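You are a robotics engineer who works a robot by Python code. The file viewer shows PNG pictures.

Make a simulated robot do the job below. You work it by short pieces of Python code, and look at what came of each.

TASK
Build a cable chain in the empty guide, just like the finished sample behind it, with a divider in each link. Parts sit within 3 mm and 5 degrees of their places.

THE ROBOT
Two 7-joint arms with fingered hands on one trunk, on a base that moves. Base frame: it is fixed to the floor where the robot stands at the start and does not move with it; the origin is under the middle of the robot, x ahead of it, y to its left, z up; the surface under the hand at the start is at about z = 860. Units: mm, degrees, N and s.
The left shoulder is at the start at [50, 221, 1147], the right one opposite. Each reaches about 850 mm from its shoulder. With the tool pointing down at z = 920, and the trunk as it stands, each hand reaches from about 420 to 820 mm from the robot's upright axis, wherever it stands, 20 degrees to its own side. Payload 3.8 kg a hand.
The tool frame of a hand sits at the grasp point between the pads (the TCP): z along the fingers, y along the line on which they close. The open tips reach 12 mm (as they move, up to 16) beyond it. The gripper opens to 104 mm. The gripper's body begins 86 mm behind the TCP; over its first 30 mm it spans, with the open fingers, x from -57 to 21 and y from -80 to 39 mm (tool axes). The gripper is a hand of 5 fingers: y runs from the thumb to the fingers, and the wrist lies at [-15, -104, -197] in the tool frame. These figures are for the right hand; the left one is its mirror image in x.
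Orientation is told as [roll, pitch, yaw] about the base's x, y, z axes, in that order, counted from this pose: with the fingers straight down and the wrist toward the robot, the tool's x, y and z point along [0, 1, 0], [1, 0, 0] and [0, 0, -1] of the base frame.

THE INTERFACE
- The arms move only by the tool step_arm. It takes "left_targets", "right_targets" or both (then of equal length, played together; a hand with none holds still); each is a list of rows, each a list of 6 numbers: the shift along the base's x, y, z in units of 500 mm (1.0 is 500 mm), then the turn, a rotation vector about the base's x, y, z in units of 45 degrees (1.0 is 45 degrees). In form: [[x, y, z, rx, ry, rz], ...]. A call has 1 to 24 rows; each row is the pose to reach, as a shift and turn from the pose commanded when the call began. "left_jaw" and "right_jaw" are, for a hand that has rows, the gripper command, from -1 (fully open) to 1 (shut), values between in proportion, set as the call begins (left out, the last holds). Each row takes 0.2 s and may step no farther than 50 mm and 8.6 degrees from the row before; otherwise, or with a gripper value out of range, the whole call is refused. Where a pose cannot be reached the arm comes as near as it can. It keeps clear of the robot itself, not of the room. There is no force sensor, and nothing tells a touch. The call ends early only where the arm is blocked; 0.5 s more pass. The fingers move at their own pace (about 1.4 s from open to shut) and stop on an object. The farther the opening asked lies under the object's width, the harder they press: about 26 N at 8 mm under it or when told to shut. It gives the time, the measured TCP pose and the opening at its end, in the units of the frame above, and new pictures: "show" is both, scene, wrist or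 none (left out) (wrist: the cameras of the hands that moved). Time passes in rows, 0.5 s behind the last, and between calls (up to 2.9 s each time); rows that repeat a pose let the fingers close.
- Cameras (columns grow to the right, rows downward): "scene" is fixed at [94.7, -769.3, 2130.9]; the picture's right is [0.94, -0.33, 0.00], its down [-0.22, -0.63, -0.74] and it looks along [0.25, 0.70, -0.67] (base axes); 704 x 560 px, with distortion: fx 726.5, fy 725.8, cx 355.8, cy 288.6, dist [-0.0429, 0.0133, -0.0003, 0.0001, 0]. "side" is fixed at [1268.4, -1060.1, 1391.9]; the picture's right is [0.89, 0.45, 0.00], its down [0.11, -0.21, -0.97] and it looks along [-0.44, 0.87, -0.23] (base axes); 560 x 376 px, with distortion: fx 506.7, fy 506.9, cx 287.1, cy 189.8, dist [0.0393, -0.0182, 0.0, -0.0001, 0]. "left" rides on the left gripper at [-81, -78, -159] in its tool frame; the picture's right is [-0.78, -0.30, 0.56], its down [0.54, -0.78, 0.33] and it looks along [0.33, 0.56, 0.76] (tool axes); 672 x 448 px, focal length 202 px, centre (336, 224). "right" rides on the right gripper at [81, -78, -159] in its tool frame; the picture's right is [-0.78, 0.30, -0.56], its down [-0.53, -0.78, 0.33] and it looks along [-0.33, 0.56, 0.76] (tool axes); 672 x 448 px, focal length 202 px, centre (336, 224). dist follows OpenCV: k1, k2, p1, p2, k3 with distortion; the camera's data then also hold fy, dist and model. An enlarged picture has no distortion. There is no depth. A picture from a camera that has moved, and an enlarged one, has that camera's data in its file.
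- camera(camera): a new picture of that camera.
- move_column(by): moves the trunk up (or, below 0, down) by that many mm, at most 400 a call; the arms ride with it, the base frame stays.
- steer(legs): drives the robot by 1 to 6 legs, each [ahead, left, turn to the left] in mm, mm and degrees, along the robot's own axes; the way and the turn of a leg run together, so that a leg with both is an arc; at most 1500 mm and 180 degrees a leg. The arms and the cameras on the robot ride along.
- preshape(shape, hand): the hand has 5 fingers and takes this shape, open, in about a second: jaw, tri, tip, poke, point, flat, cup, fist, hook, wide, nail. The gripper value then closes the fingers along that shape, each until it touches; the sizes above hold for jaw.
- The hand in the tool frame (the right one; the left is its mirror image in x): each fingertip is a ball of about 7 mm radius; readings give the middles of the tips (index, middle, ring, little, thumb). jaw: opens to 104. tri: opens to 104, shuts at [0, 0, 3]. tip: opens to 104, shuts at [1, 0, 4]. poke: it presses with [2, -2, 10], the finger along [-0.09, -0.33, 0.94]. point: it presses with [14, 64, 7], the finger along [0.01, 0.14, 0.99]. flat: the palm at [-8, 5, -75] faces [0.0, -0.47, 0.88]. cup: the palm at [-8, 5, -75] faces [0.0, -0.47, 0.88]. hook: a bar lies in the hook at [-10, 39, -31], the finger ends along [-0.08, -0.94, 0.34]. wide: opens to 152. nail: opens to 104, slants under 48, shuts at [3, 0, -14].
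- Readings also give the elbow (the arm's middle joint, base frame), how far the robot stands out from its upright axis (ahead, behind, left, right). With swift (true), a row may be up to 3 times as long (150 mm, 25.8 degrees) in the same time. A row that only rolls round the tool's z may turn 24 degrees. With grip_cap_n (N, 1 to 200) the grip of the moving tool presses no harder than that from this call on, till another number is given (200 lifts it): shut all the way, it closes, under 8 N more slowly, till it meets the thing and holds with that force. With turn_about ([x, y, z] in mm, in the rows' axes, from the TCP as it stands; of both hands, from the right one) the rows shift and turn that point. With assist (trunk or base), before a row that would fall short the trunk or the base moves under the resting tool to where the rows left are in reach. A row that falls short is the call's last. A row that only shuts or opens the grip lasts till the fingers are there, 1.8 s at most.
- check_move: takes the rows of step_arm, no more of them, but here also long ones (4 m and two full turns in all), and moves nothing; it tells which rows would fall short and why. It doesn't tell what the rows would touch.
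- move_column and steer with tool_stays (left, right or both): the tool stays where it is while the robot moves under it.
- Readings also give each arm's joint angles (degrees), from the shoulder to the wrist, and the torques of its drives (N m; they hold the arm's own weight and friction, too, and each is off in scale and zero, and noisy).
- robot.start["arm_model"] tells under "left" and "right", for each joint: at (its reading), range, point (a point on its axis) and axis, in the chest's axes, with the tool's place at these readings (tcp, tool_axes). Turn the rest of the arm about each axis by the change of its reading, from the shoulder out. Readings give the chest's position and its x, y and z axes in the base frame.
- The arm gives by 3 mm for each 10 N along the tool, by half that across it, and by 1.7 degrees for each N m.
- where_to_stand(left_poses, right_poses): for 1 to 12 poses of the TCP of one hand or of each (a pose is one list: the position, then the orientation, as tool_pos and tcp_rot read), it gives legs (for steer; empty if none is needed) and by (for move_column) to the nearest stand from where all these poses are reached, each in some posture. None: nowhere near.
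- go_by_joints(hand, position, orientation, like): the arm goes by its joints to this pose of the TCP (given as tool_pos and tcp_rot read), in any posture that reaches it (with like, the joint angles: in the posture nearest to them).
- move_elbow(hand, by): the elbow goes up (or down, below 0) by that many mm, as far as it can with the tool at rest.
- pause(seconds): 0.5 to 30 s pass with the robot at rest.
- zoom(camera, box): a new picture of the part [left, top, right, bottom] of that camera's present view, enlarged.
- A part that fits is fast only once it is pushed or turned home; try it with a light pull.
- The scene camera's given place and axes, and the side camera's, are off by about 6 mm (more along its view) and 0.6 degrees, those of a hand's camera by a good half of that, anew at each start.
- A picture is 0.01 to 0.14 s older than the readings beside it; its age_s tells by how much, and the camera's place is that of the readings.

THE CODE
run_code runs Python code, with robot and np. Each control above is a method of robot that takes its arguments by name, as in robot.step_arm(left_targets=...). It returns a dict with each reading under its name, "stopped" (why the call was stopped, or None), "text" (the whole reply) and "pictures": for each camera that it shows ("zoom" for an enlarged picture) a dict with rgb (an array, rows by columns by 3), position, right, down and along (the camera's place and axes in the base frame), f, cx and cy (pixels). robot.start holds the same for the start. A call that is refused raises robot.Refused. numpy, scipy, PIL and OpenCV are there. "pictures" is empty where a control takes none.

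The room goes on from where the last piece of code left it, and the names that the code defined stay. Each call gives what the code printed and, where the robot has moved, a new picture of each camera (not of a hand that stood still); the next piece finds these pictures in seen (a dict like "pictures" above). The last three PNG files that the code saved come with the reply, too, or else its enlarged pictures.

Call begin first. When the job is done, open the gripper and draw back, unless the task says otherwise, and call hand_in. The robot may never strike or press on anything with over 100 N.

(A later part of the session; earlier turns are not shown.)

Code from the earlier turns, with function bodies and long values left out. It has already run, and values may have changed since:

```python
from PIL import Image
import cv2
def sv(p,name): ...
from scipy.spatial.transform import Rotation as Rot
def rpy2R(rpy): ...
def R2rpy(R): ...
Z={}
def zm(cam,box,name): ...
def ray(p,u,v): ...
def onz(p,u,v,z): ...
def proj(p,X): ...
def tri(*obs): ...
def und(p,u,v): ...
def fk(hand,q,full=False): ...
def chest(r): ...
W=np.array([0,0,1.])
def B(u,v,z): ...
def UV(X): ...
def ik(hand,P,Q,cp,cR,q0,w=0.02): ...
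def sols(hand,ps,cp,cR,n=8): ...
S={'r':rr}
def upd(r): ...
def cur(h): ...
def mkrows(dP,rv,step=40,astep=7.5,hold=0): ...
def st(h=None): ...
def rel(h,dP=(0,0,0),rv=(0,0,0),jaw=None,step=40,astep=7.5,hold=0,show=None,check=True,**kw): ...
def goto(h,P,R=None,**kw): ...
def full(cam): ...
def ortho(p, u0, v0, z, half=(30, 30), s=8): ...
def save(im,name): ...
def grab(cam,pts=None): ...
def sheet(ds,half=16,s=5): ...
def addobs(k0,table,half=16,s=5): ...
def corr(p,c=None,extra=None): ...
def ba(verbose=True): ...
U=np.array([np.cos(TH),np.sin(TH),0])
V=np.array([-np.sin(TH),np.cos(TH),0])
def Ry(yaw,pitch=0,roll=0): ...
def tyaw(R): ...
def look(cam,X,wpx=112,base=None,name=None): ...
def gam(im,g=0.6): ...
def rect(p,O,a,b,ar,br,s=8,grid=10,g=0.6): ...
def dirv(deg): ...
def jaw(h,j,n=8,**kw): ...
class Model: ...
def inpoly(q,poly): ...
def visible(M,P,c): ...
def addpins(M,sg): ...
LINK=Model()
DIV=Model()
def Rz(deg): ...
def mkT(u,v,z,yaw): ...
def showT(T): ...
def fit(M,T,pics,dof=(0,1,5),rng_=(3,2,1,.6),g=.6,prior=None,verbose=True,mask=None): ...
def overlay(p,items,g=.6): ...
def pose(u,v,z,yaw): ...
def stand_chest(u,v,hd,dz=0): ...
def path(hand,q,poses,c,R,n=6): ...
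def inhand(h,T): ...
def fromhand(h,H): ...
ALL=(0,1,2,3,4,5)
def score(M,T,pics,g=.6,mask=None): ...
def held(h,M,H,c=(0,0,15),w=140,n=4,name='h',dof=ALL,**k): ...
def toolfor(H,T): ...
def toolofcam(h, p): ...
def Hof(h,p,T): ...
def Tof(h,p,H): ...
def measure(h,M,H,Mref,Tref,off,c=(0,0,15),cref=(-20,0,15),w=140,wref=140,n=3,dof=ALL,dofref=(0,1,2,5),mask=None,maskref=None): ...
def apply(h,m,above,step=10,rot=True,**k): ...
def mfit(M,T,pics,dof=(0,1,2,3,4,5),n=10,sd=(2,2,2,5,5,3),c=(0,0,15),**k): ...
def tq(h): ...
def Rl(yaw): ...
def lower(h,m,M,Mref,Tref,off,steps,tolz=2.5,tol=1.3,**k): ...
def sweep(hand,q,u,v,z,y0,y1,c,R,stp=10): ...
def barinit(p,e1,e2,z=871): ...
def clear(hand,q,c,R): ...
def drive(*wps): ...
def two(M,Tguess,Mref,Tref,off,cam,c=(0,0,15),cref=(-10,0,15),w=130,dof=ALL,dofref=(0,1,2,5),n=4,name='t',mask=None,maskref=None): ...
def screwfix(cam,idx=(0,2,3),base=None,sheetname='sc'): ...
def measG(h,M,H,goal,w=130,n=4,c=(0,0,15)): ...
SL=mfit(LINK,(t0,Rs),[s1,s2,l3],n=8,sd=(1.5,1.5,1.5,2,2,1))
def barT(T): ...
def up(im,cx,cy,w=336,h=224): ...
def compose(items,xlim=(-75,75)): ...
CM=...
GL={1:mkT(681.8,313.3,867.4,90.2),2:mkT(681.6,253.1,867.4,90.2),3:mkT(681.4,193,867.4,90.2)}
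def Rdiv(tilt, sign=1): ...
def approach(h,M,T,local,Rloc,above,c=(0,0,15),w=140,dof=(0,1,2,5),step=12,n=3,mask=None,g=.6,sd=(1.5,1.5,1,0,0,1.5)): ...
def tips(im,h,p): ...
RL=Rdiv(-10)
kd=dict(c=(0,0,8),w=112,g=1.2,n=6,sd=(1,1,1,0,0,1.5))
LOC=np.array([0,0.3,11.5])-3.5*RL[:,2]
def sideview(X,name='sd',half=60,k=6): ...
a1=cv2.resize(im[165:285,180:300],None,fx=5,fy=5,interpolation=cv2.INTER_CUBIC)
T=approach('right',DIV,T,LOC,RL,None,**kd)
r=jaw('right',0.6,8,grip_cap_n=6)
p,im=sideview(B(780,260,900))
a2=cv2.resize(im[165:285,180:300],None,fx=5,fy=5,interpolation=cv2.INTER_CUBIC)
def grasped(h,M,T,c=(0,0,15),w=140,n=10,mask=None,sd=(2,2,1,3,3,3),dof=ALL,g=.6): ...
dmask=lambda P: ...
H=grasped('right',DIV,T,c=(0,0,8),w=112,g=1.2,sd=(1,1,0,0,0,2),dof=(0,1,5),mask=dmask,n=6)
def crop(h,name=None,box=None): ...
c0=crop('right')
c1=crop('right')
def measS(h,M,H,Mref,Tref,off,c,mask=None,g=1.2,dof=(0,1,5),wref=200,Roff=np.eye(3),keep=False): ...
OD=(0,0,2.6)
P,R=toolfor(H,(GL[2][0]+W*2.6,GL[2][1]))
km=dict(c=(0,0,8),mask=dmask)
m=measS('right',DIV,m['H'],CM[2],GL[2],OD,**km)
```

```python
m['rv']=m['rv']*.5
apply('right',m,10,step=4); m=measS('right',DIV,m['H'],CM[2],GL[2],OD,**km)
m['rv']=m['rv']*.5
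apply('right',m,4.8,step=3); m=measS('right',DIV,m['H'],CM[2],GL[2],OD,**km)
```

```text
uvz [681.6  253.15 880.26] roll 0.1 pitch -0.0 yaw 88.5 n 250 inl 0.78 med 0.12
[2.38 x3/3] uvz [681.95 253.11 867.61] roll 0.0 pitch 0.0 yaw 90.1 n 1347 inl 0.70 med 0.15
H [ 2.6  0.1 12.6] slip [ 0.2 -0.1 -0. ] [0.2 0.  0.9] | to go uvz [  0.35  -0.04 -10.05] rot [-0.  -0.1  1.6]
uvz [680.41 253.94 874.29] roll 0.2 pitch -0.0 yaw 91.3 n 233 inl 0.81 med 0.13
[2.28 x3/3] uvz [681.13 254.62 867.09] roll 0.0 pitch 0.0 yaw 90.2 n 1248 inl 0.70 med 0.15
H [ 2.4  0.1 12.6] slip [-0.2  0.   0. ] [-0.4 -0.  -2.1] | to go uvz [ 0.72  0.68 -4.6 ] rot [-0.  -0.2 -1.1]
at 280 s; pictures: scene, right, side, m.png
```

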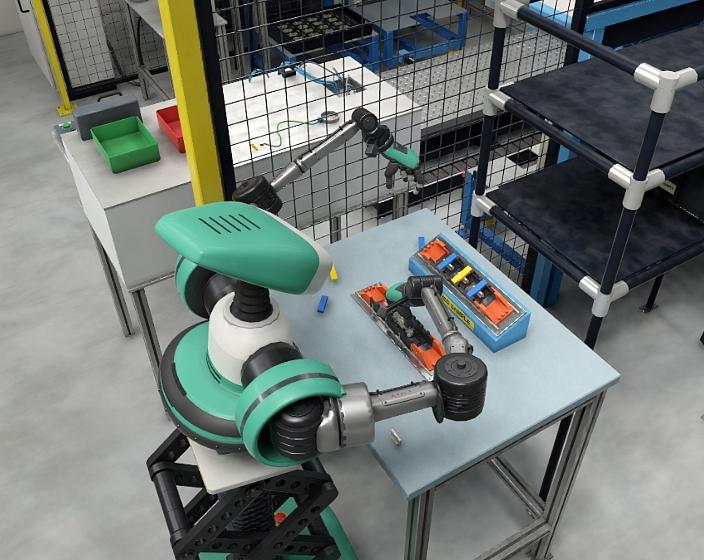

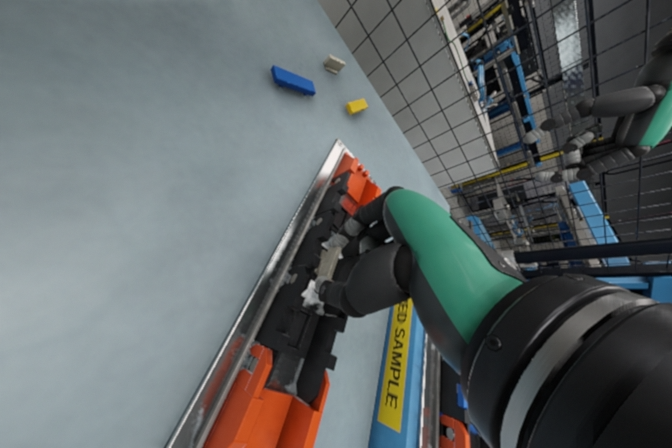

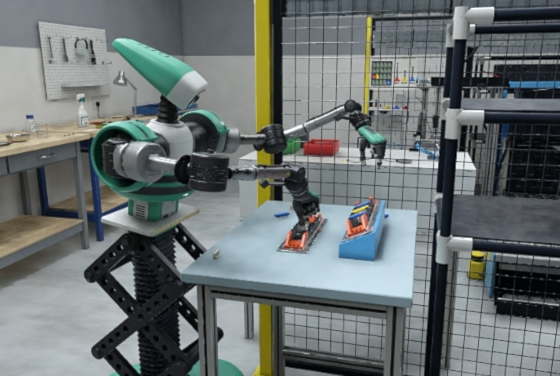

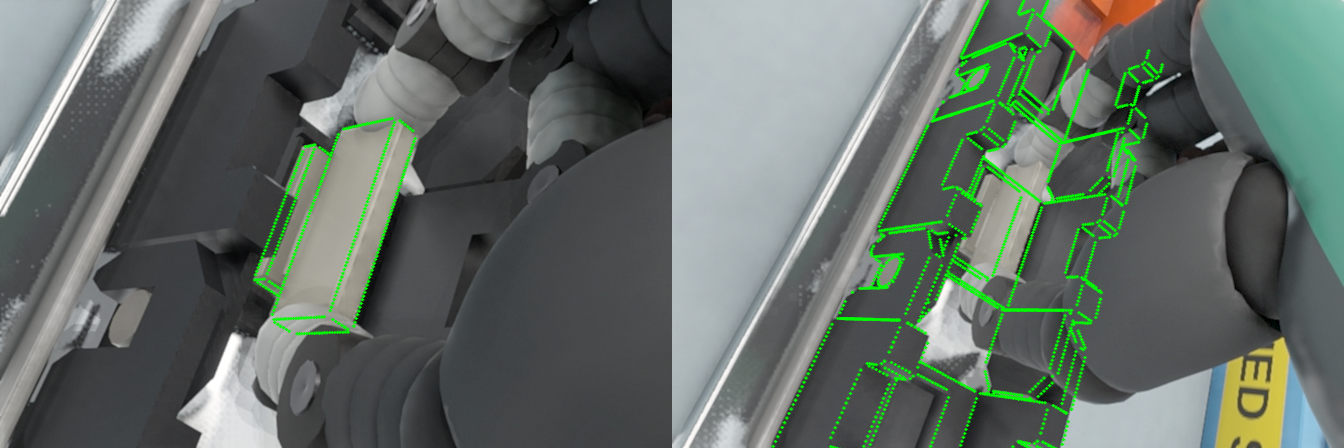

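```python
apply('right',m,2,step=1.5,rot=False); m=measS('right',DIV,m['H'],CM[2],GL[2],OD,**km); print(tq('right'))
if abs(m['d'][2]+2)<1.5:
    apply('right',m,-1,step=1.5,rot=False); m=measS('right',DIV,m['H'],CM[2],GL[2],OD,**km); print(tq('right'))
```

```text
uvz [681.84 253.47 873.54] roll 0.0 pitch 0.0 yaw 91.2 n 216 inl 0.86 med 0.11
[2.24 x3/3] uvz [681.85 253.88 866.98] roll 0.0 pitch 0.0 yaw 89.9 n 1220 inl 0.69 med 0.16
H [ 2.2 -0.1 12.7] slip [-0.2 -0.2  0. ] [-0.  -0.  -0.1] | to go uvz [ 0.01  0.41 -3.96] rot [ 0.  -0.  -1.2]
[14.7 -2.   8.3 -0.7 -0.1  0.8  0.2]
at 280 s; pictures: scene, side, m.png
```

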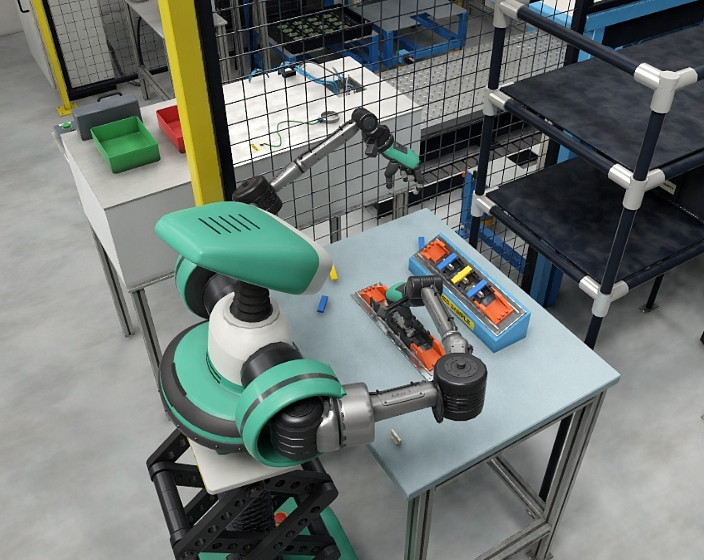

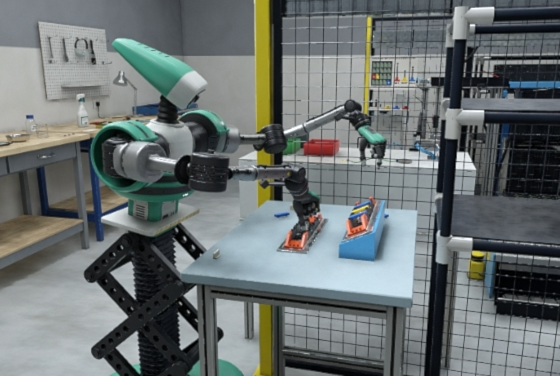

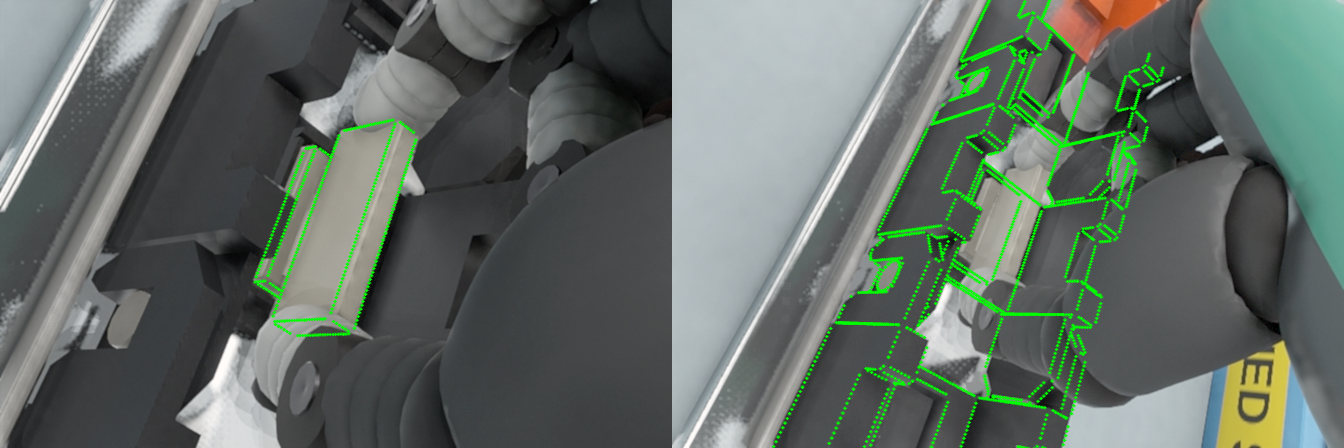

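```python
rel('right',[0,0,-2.5],step=1.5,hold=1); m=measS('right',DIV,m['H'],CM[2],GL[2],OD,**km); print(tq('right'),S['r']['right_gripper_width'])
```

```text
uvz [682.95 253.49 872.77] roll -0.0 pitch -0.0 yaw 91.9 n 209 inl 0.80 med 0.13
[2.18 x3/3] uvz [682.75 253.43 867.61] roll 0.0 pitch 0.0 yaw 90.1 n 1223 inl 0.70 med 0.16
H [ 1.5  0.1 12.8] slip [-0.7  0.2  0.1] [-0.1 -0.  -0.7] | to go uvz [-0.2  -0.06 -2.56] rot [-0.   0.  -1.8]
[14.3 -1.1  8.  -1.  -0.2  0.7  0.1] 32.2
at 281 s; pictures: scene, side, m.png
```

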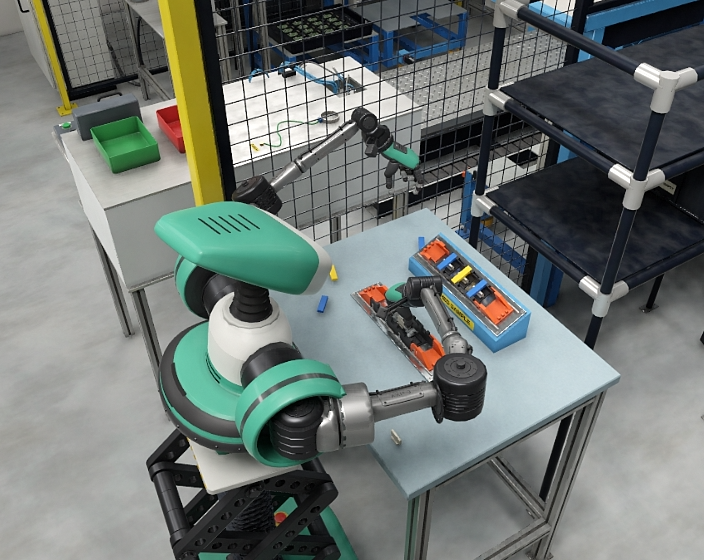

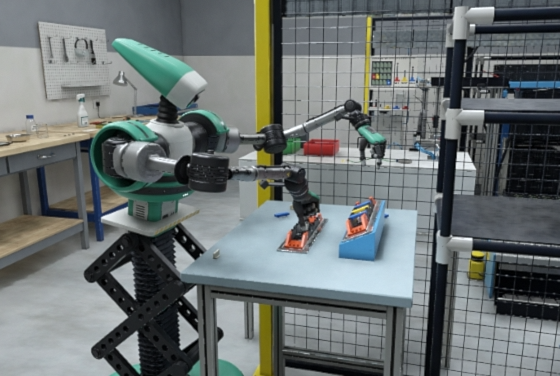

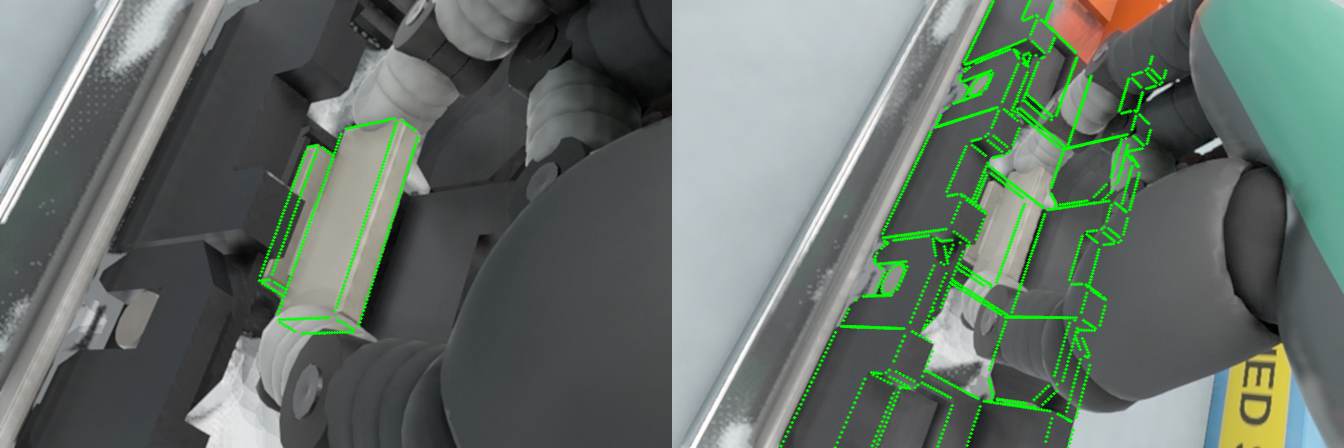

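```python
def relcam(p,T):
    # camera expressed in the part's frame
    q=dict(p); q['position']=T[1].T@(np.array(p['position'])-T[0])
    for k in ('right','down','along'): q[k]=T[1].T@np.array(p[k])
    return q
qs=[];ims=[]
for p in (Z['smp1'],Z['smp2'],Z['ls3'],Z['ls1']):
    Tp=mfit(CM[2],SL,[p],n=5,sd=(1,1,1,.5,.5,.5)); q=relcam(p,Tp); qs.append(q)
    ims.append(overlay(q,[(DIV,(np.array([0,0,2.6]),np.eye(3)))],.8))
save(np.vstack([np.hstack(ims[:2]),np.hstack(ims[2:])]),'a')
a=relcam(Z['l1a'],fit(LINK,mkT(534.5,296.3,862,189.6),[Z['l1a']],dof=ALL))
save(np.vstack([rect(a,np.array([0,yy,0]),[1,0,0],[0,0,1],(-20,20),(-2,12),25,2,.45) for yy in (6.4,-8.4)]),'b')
```

```text
[2.68 x3/5] uvz [866.84 253.17 932.42] roll -21.0 pitch -0.3 yaw 90.2 n 1589 inl 0.61 med 0.18
[2.81 x3/5] uvz [868.47 251.04 930.06] roll -24.9 pitch -0.2 yaw 90.0 n 1490 inl 0.68 med 0.11
[2.11 x3/5] uvz [868.59 254.61 930.12] roll -25.2 pitch 0.1 yaw 89.9 n 1234 inl 0.84 med 0.10
[2.73 x3/5] uvz [868.86 254.71 929.88] roll -25.2 pitch 0.0 yaw 90.0 n 1771 inl 0.76 med 0.11
uvz [534.49 296.14 861.68] roll 0.0 pitch 0.0 yaw -170.4 n 949 inl 0.89 med 0.09
at 281 s; pictures: a.png, b.png
```

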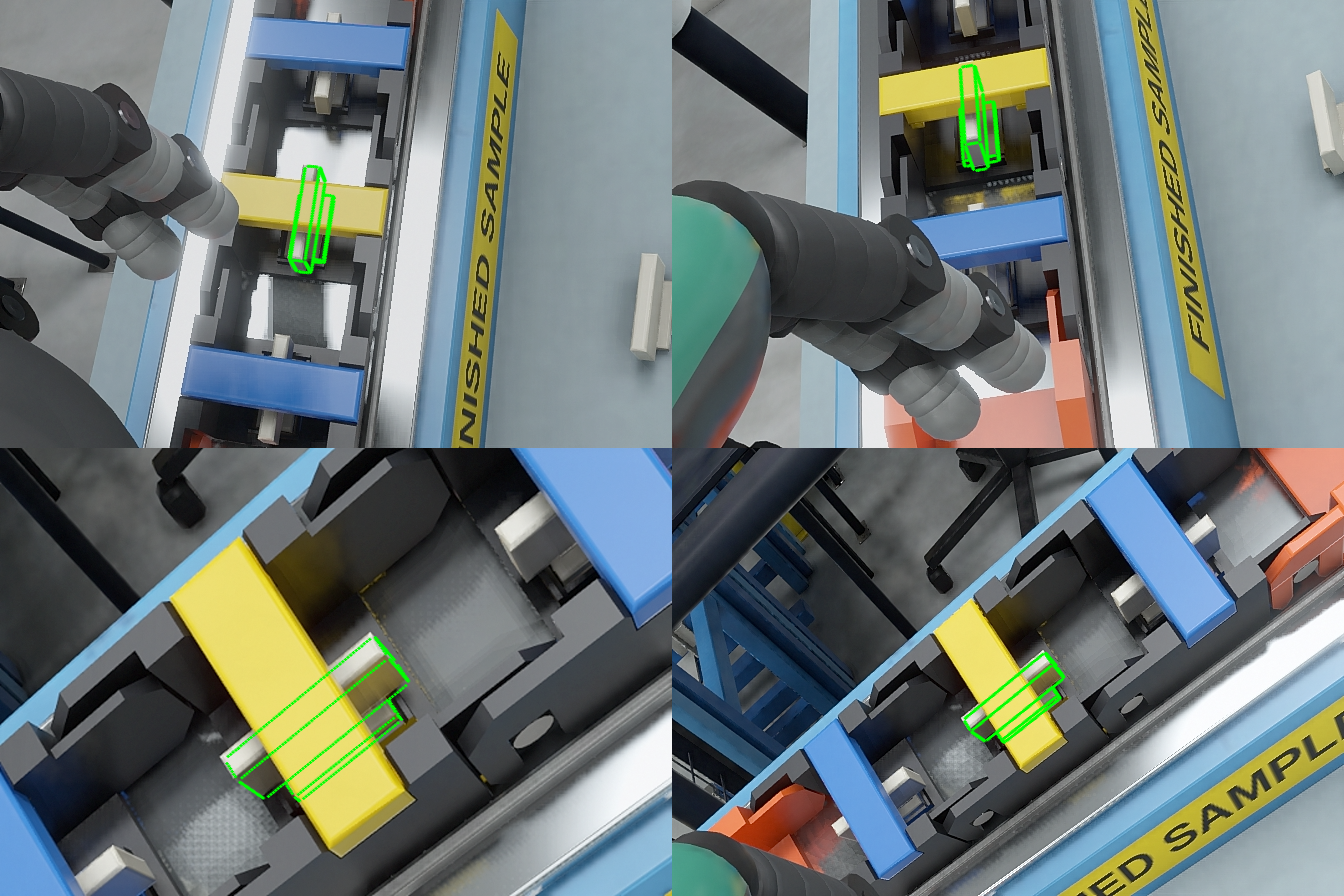

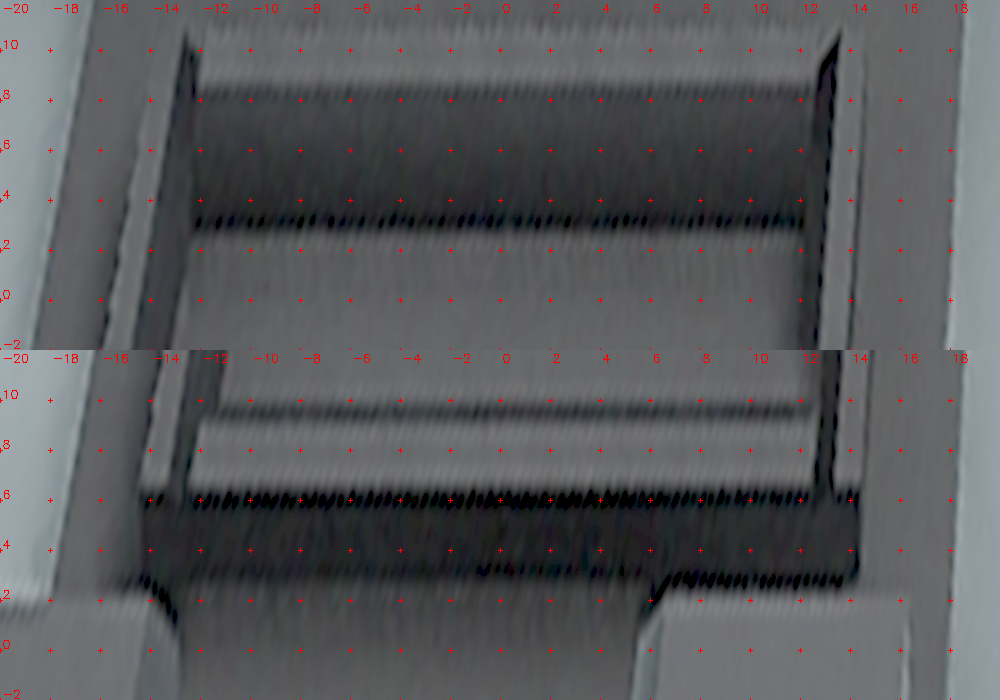

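```python
rel('right',[0,0,-2],step=1,hold=1); m=measS('right',DIV,m['H'],CM[2],GL[2],OD,**km); print(tq('right'),S['r']['right_gripper_width'],S['r']['right_fingertips'])
save(gam(m['p']['rgb'],.5),'a')
```

```text
uvz [682.02 254.09 873.15] roll -0.0 pitch -0.1 yaw 92.4 n 207 inl 0.81 med 0.12
[2.21 x2/3] uvz [681.46 253.79 868.49] roll 0.0 pitch 0.0 yaw 90.1 n 1231 inl 0.71 med 0.15
H [ 1.1  0.3 12.9] slip [-0.5  0.3  0.1] [-0.1 -0.  -0.5] | to go uvz [-0.56 -0.3  -2.06] rot [-0.1  0.  -2.4]
[13.9 -1.8  6.7 -0.5 -0.2  0.6  0.1] 32.6 [[-0.5, 21.2, 3.7], [-8.9, -1.7, -59.2], [-24.6, -4.0, -65.1], [-37.1, -6.0, -70.2], [-0.7, -22.7, 2.5]]
at 282 s; pictures: scene, side, m.png, a.png
```

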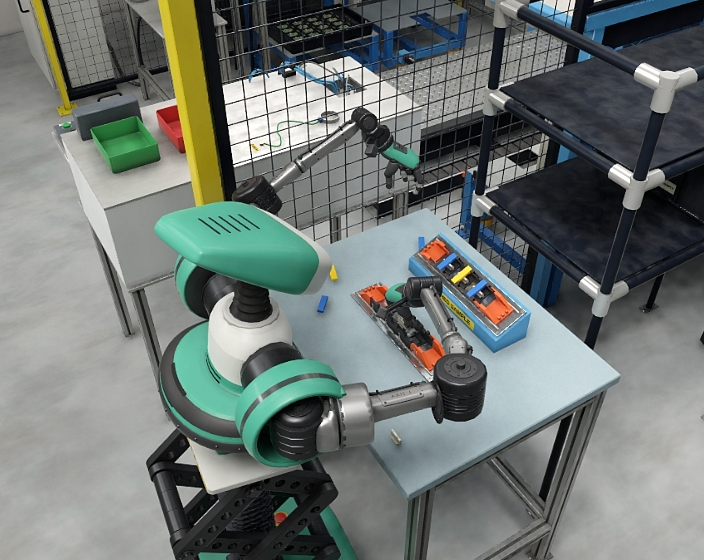

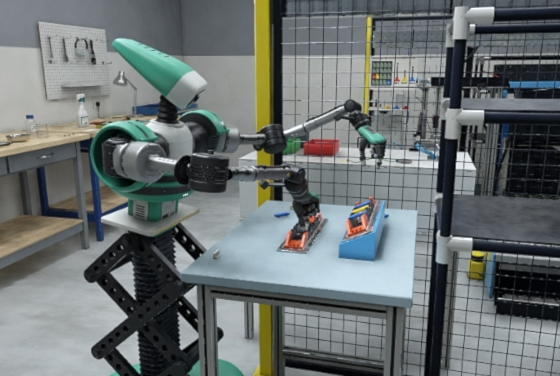

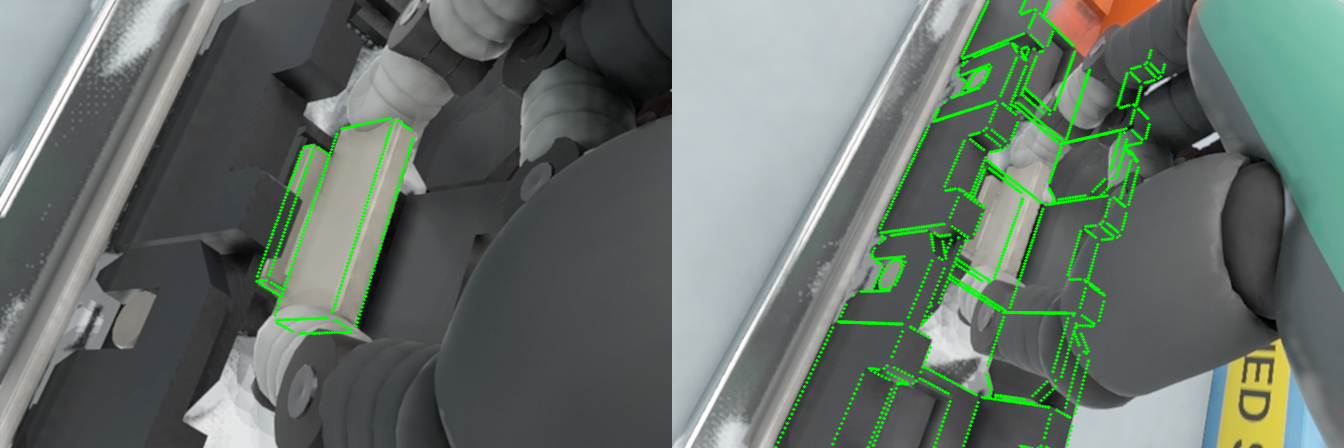

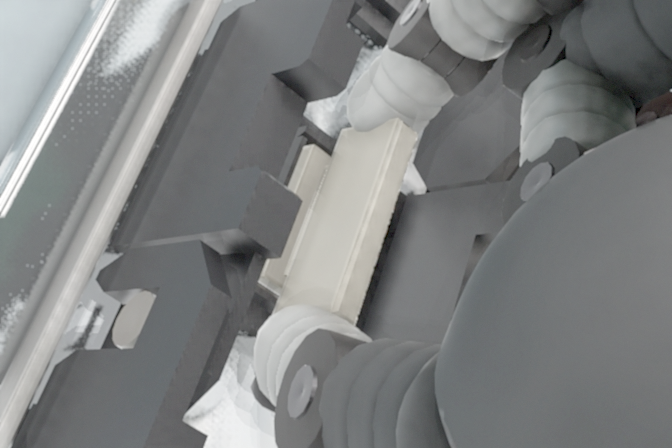

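```python
p=m['p']; Tp=mfit(CM[2],m['F'],[p],dof=(0,1,2,5),n=3,sd=(.5,.5,.5,0,0,.3))
q=relcam(p,m['F'])
def big(q,box,k=4,g=.5):
    x0,y0,x1,y1=box; im=cv2.resize(gam(q['rgb'],g)[y0:y1,x0:x1],None,fx=k,fy=k,interpolation=cv2.INTER_CUBIC)
    r=dict(q); r['rgb']=im; r['f']=q['f']*k; r['cx']=(q['cx']-x0)*k; r['cy']=(q['cy']-y0)*k; return r
def poly(im,q,P,col):
    cv2.polylines(im,[np.round((proj(q,P)-.5)*4).astype(np.int32)],True,col,1,cv2.LINE_AA,2)
def rc(a,b,z): return [(a,b,z),(-a,b,z),(-a,-b,z),(a,-b,z)]
bq=big(q,(240,100,420,330),4); im=bq['rgb'].copy()
poly(im,bq,rc(14.4,8.4,6.3),(0,255,0)); poly(im,bq,rc(13.3,7.3,6.3),(0,255,255)); poly(im,bq,rc(12,6,6),(255,0,0)); poly(im,bq,rc(17,2.5,19.8),(255,0,255))
save(np.hstack([bq['rgb'],im]),'a')
```

```text
[1.35 x3/3] uvz [681.29 253.67 868.96] roll 0.0 pitch 0.0 yaw 89.9 n 734 inl 0.73 med 0.14
at 282 s; pictures: a.png
```

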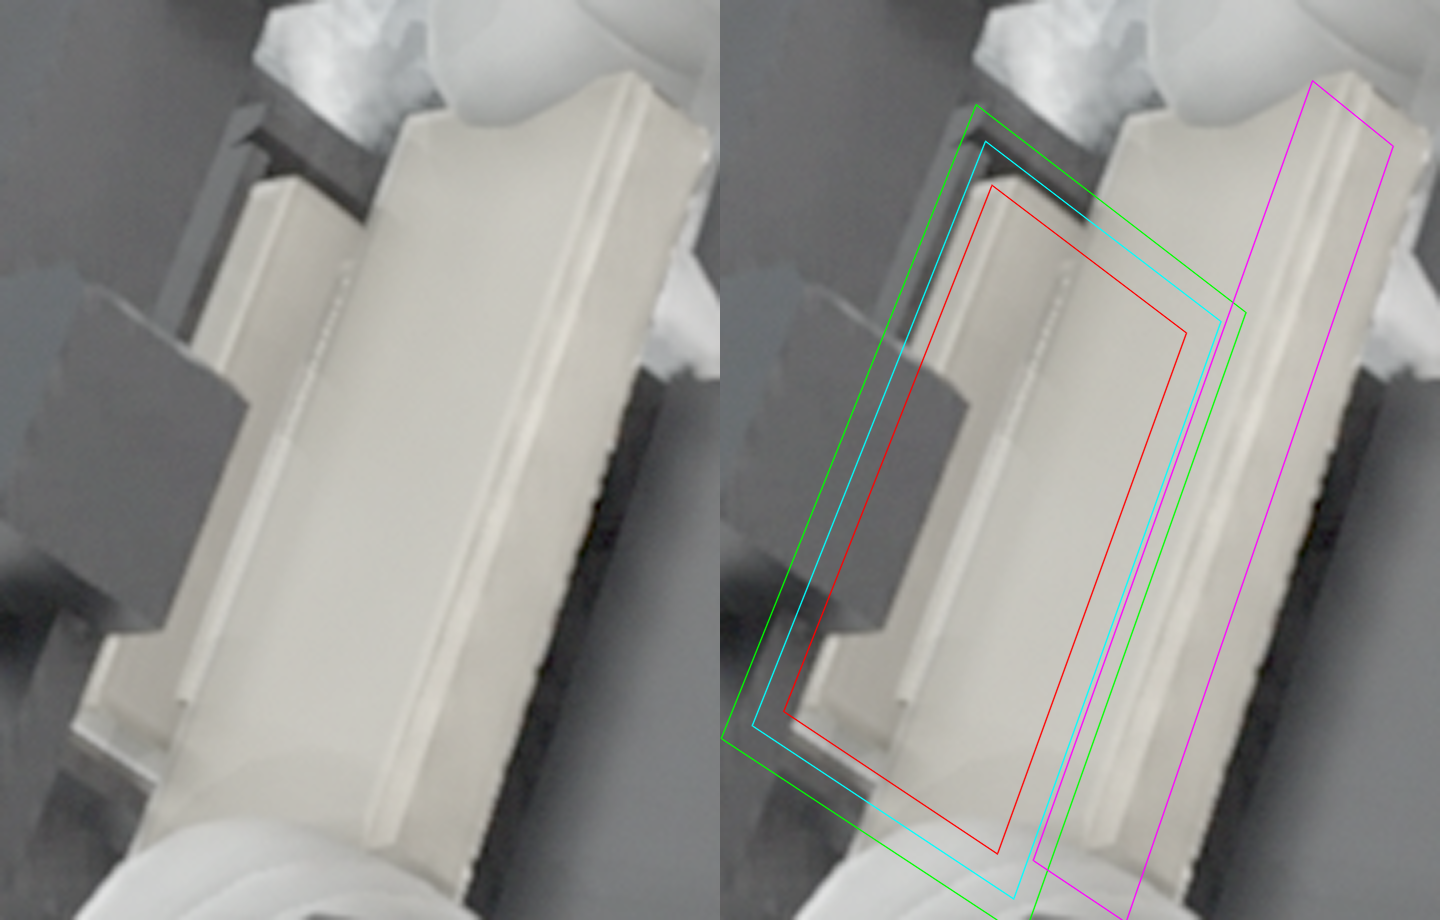

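```python
def footview(m,name='a',k=3):
    q=relcam(m['p'],m['F']); c=proj(q,[(0,0,10)])[0]; x0=int(np.clip(c[0]-100,0,472)); y0=int(np.clip(c[1]-125,0,198))
    bq=big(q,(x0,y0,x0+200,y0+250),k); im=bq['rgb'].copy()
    poly(im,bq,rc(14.4,8.4,6.3),(0,255,0)); poly(im,bq,rc(12,6,6),(255,0,0)); poly(im,bq,rc(17,2.5,19.8),(255,0,255))
    save(np.hstack([bq['rgb'],im]),name)
rel('right',[0,0,2.5],W*np.radians(-2.2),hold=1)
m=measS('right',DIV,m['H'],CM[2],GL[2],OD,**km); print(tq('right')); footview(m,'a')
rel('right',[0,0,-3],step=1,hold=1)
m=measS('right',DIV,m['H'],CM[2],GL[2],OD,**km); print(tq('right')); footview(m,'b')
```

```text
uvz [683.78 254.31 873.23] roll -0.2 pitch -0.2 yaw 90.3 n 210 inl 0.83 med 0.04
[2.16 x3/3] uvz [683.22 253.71 867.98] roll 0.0 pitch 0.0 yaw 89.9 n 1231 inl 0.67 med 0.16
H [ 1.2  0.6 12.8] slip [ 0.1  0.2 -0. ] [0.1 0.  0.3] | to go uvz [-0.56 -0.61 -2.64] rot [-0.2  0.2 -0.4]
[14.6 -1.5  7.9 -0.9 -0.2  0.8  0.2]
uvz [683.46 255.72 871.7 ] roll -0.3 pitch -0.3 yaw 92.5 n 210 inl 0.77 med 0.13
[2.21 x2/3] uvz [682.16 254.99 867.71] roll 0.0 pitch 0.0 yaw 90.0 n 1220 inl 0.66 med 0.16
H [ 0.7  0.6 12.9] slip [-0.5  0.   0.1] [-0.4  0.  -2. ] | to go uvz [-1.3  -0.73 -1.39] rot [-0.3  0.3 -2.5]
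[13.1 -2.   7.  -0.1 -0.1  0.4  0.1]
at 284 s; pictures: scene, side, a.png, m.png, b.png
```

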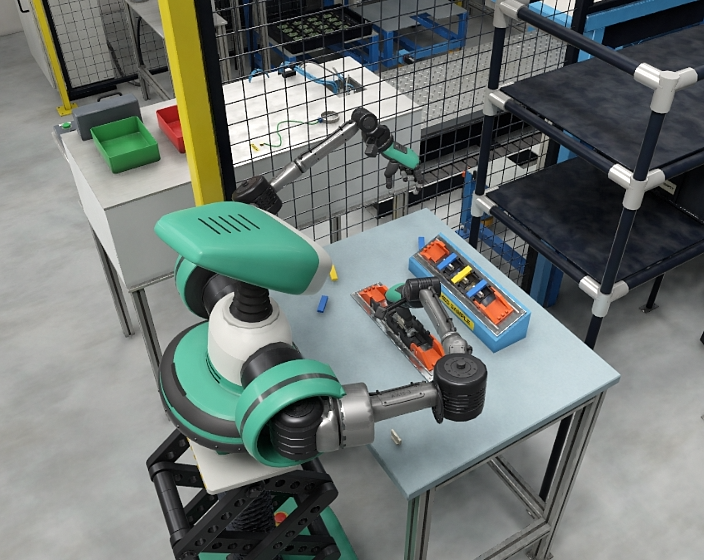

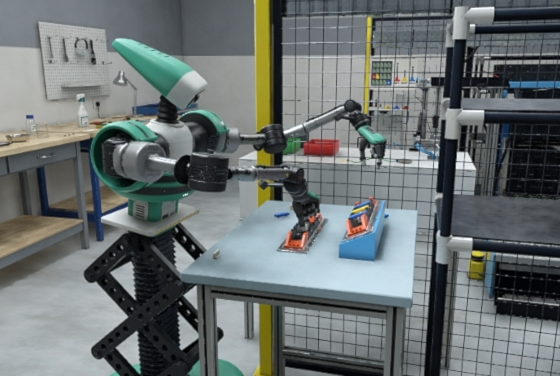

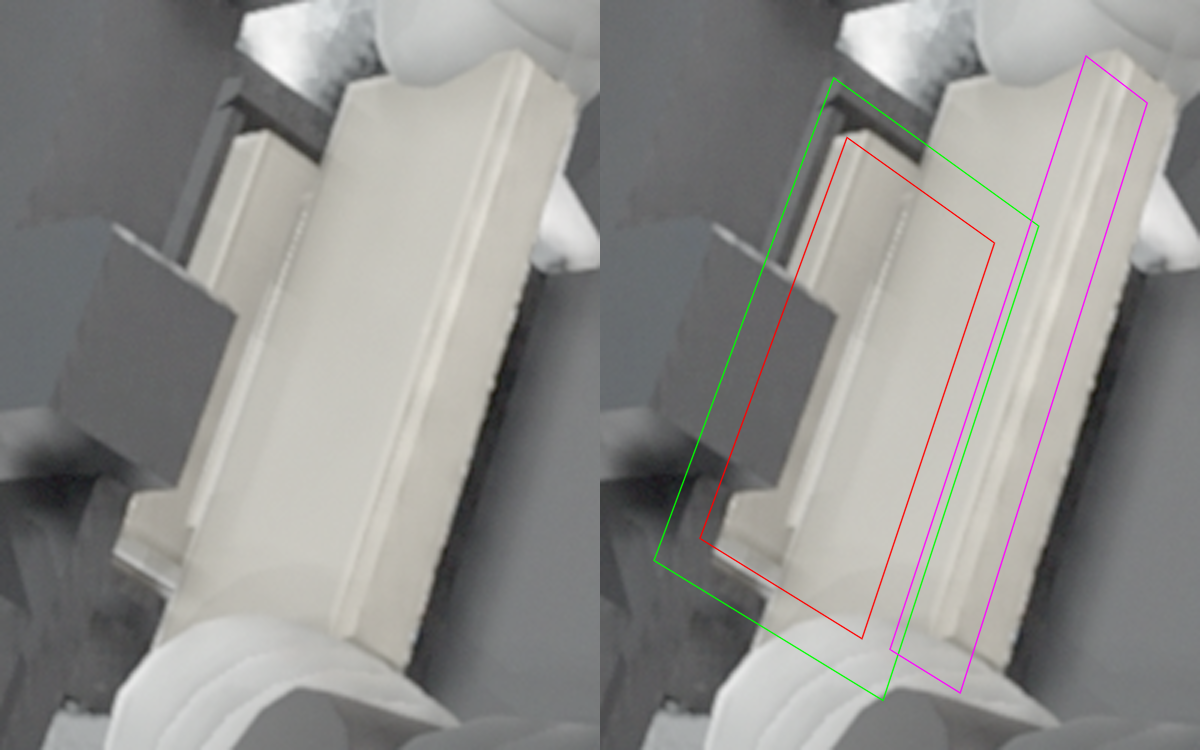

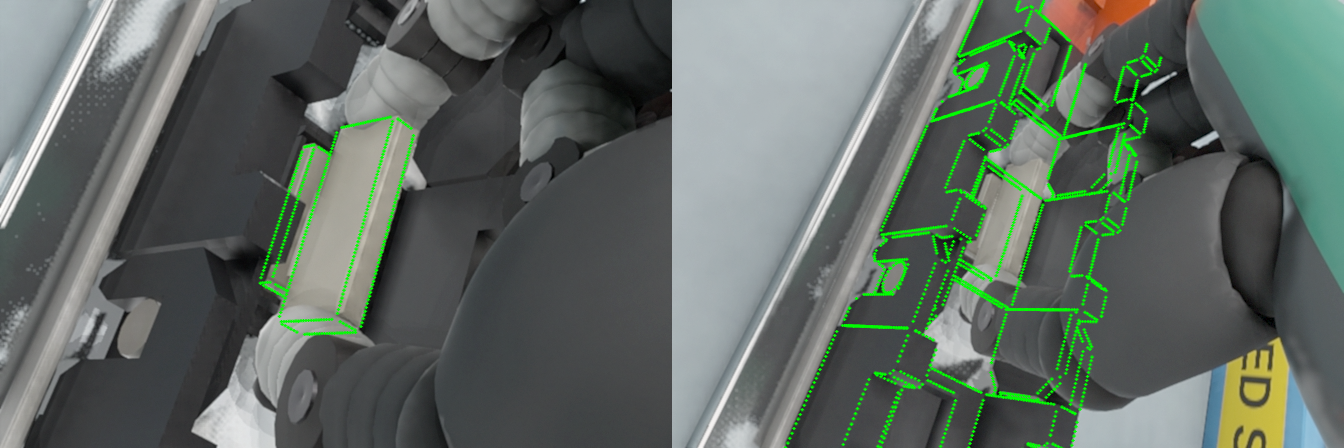

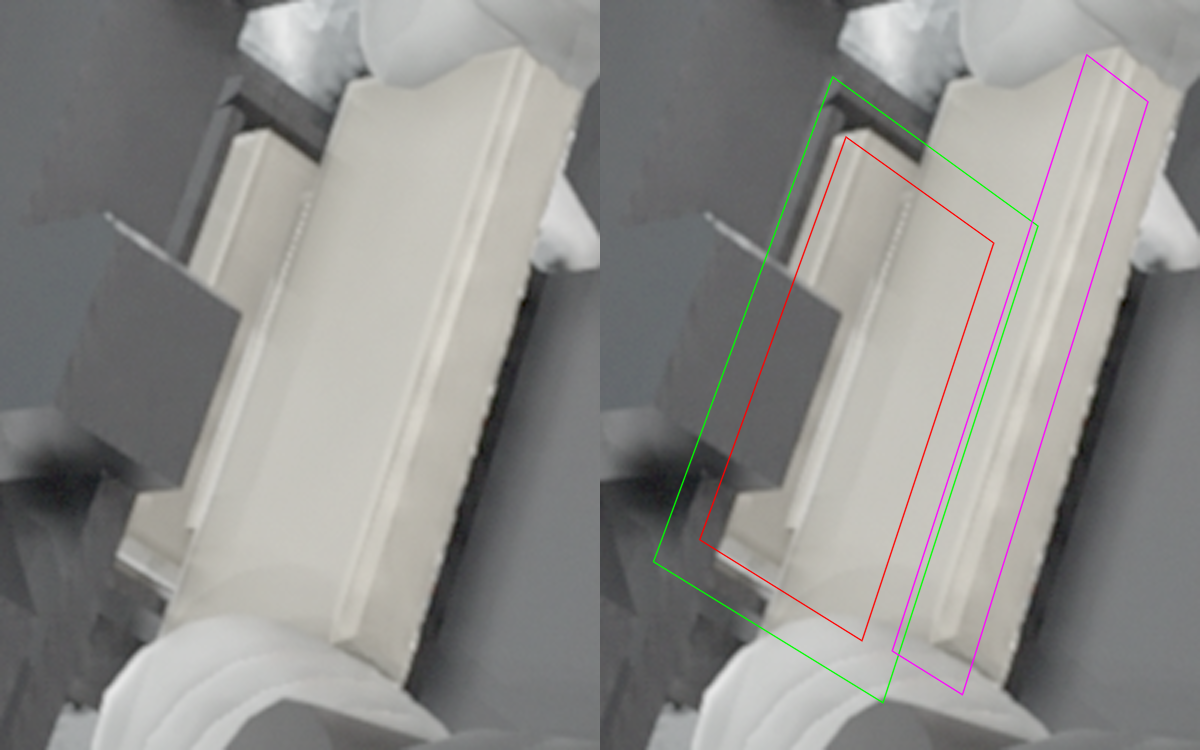

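```python
rel('right',[0,0,9],step=3,hold=1)
p=look('right',fromhand('right',m['H'])[0]+W*8,112)
# pose in the grip: the pinch fixes the sideways place, so fit height, lengthwise shift and the three turns
T0=Tof('right',p,m['H'])
for dof in [(1,2,5),(1,2,4,5),(1,2,3,4,5)]:
    T1=mfit(DIV,(T0[0]-U*1.5+W*2,T0[1]),[p],dof=dof,n=5,sd=(0,.7,1,2,2,2),c=(0,0,8),g=1.2,mask=dmask); print(Hof('right',p,T1)[0])
save(np.hstack([overlay(p,[(DIV,T1)],.8),gam(p['rgb'],.8)]),'a')
look('side',B(682,253,900),93,name='sd')
```

```text
[3.03 x4/5] uvz [683.17 253.19 877.74] roll -0.0 pitch -0.1 yaw 88.3 n 250 inl 0.67 med 0.10
[ 2.1  0.3 12.5]
[3.55 x1/5] uvz [683.14 253.9  875.43] roll 10.1 pitch 0.1 yaw 88.6 n 253 inl 0.50 med 0.27
[ 2.6  1.1 14.8]
[3.74 x1/5] uvz [683.23 253.59 876.42] roll 3.5 pitch 0.4 yaw 88.0 n 252 inl 0.76 med 0.13
[ 2.3  0.8 13.8]
at 285 s; pictures: scene, right, side, a.png, sd.png
```

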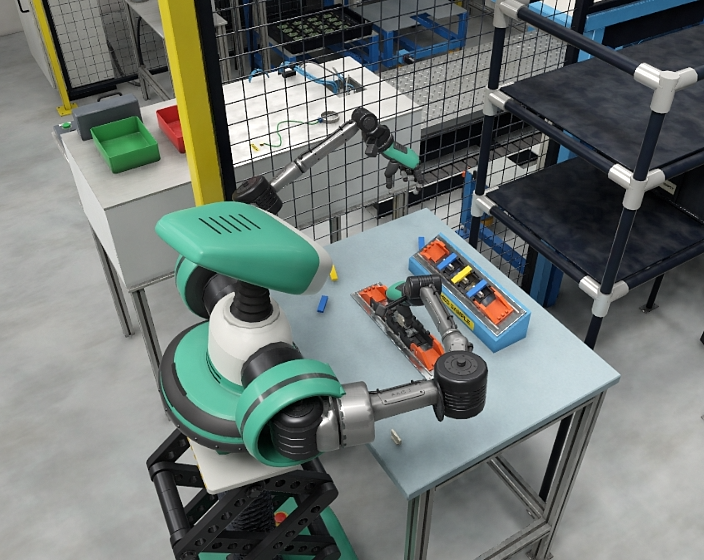

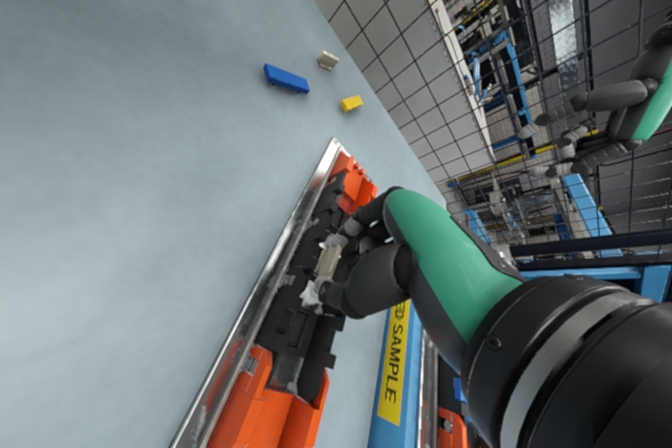

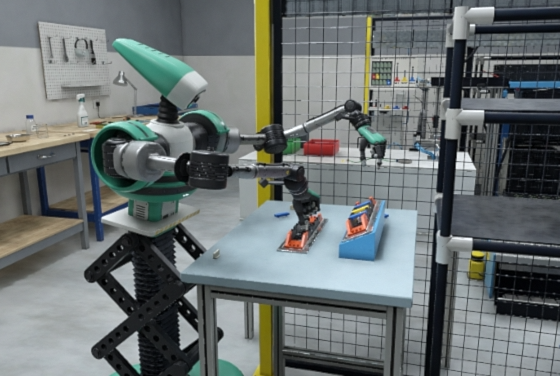

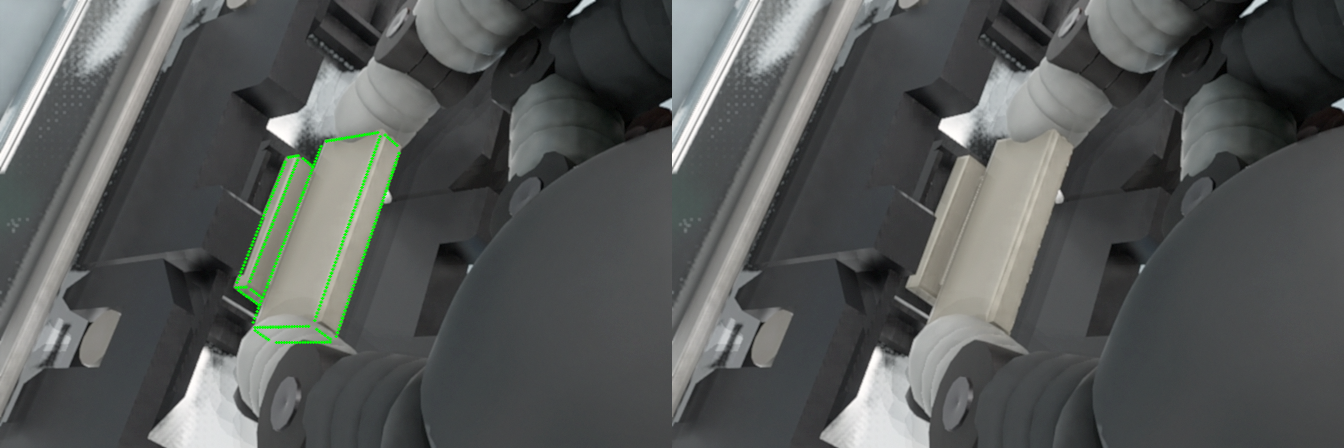

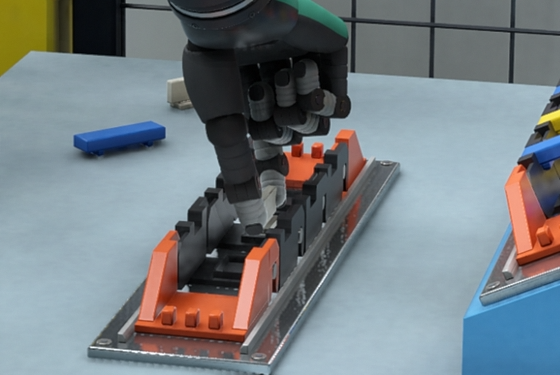

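```python
def measS(h,M,H,Mref,Tref,off,c,mask=None,g=1.2,dof=(0,1,5),wref=200,Roff=np.eye(3),keep=False,maskref=None):
    b=full(h); T0=Tof(h,corr(b),H); p=look(h,T0[0]+T0[1]@np.array(c),112,base=b); T0=Tof(h,p,H)
    T=mfit(M,T0,[p],dof=dof,n=5,sd=(.5,.5,0,0,0,1.5),c=c,g=g,mask=mask); H2=Hof(h,p,T)
    p2=look(h,Tref[0]+Tref[1]@np.array([0,0,15]),wref,base=b)
    F=mfit(Mref,Tref,[p2],dof=(0,1,2,5),n=3,sd=(1,1,1,1,1,.5))
    F=Tof(h,p,Hof(h,p2,F))
    F=fit(LINK,F,[p],dof=(0,1),rng_=(1,.7,.5),g=.45,mask=maskref)
    Hs=H2
    if keep: H2=H
    T=Tof(h,p,H2); G=(F[0]+F[1]@np.array(off,float),F[1]@Roff)
    d=UV(G[0]-T[0]); rv=Rot.from_matrix(G[1]@T[1].T).as_rotvec()
    print('H',Hs[0].round(2),'slip',(Hs[0]-H[0]).round(2),np.degrees(Rot.from_matrix(Hs[1]@H[1].T).as_rotvec()).round(1),'| to go uvz',np.array2string(d,precision=2),'rot',np.degrees(UV(rv)).round(1))
    save(np.hstack([overlay(p,[(M,T)],.8),overlay(p,[(LINK,F)],.45)]),'m')
    return dict(T=T,H=H2,F=F,G=G,d=d,rv=rv,p=p,p2=p2,tool=toolofcam(h,p))
OD=(0,0.15,3.2)
Hd=(np.array([2.2,0.2,12.6]),H[1])
m=measS('right',DIV,Hd,CM[2],GL[2],OD,**km); footview(m,'a')
```

```text
[3.32 x2/5] uvz [683.01 253.27 877.63] roll -0.0 pitch -0.1 yaw 89.9 n 249 inl 0.71 med 0.13
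[2.23 x1/3] uvz [682.97 253.43 867.46] roll 0.0 pitch 0.0 yaw 90.0 n 1230 inl 0.70 med 0.14
uvz [683.62 253.85 867.46] roll 0.0 pitch 0.0 yaw 90.0 n 444 inl 0.84 med 0.10
H [ 2.3  0.4 12.6] slip [ 0.1  0.2 -0. ] [-0.4 -0.  -2.1] | to go uvz [ 0.46  0.58 -6.97] rot [-0.1  0.   0.1]
at 285 s; pictures: m.png, a.png
```

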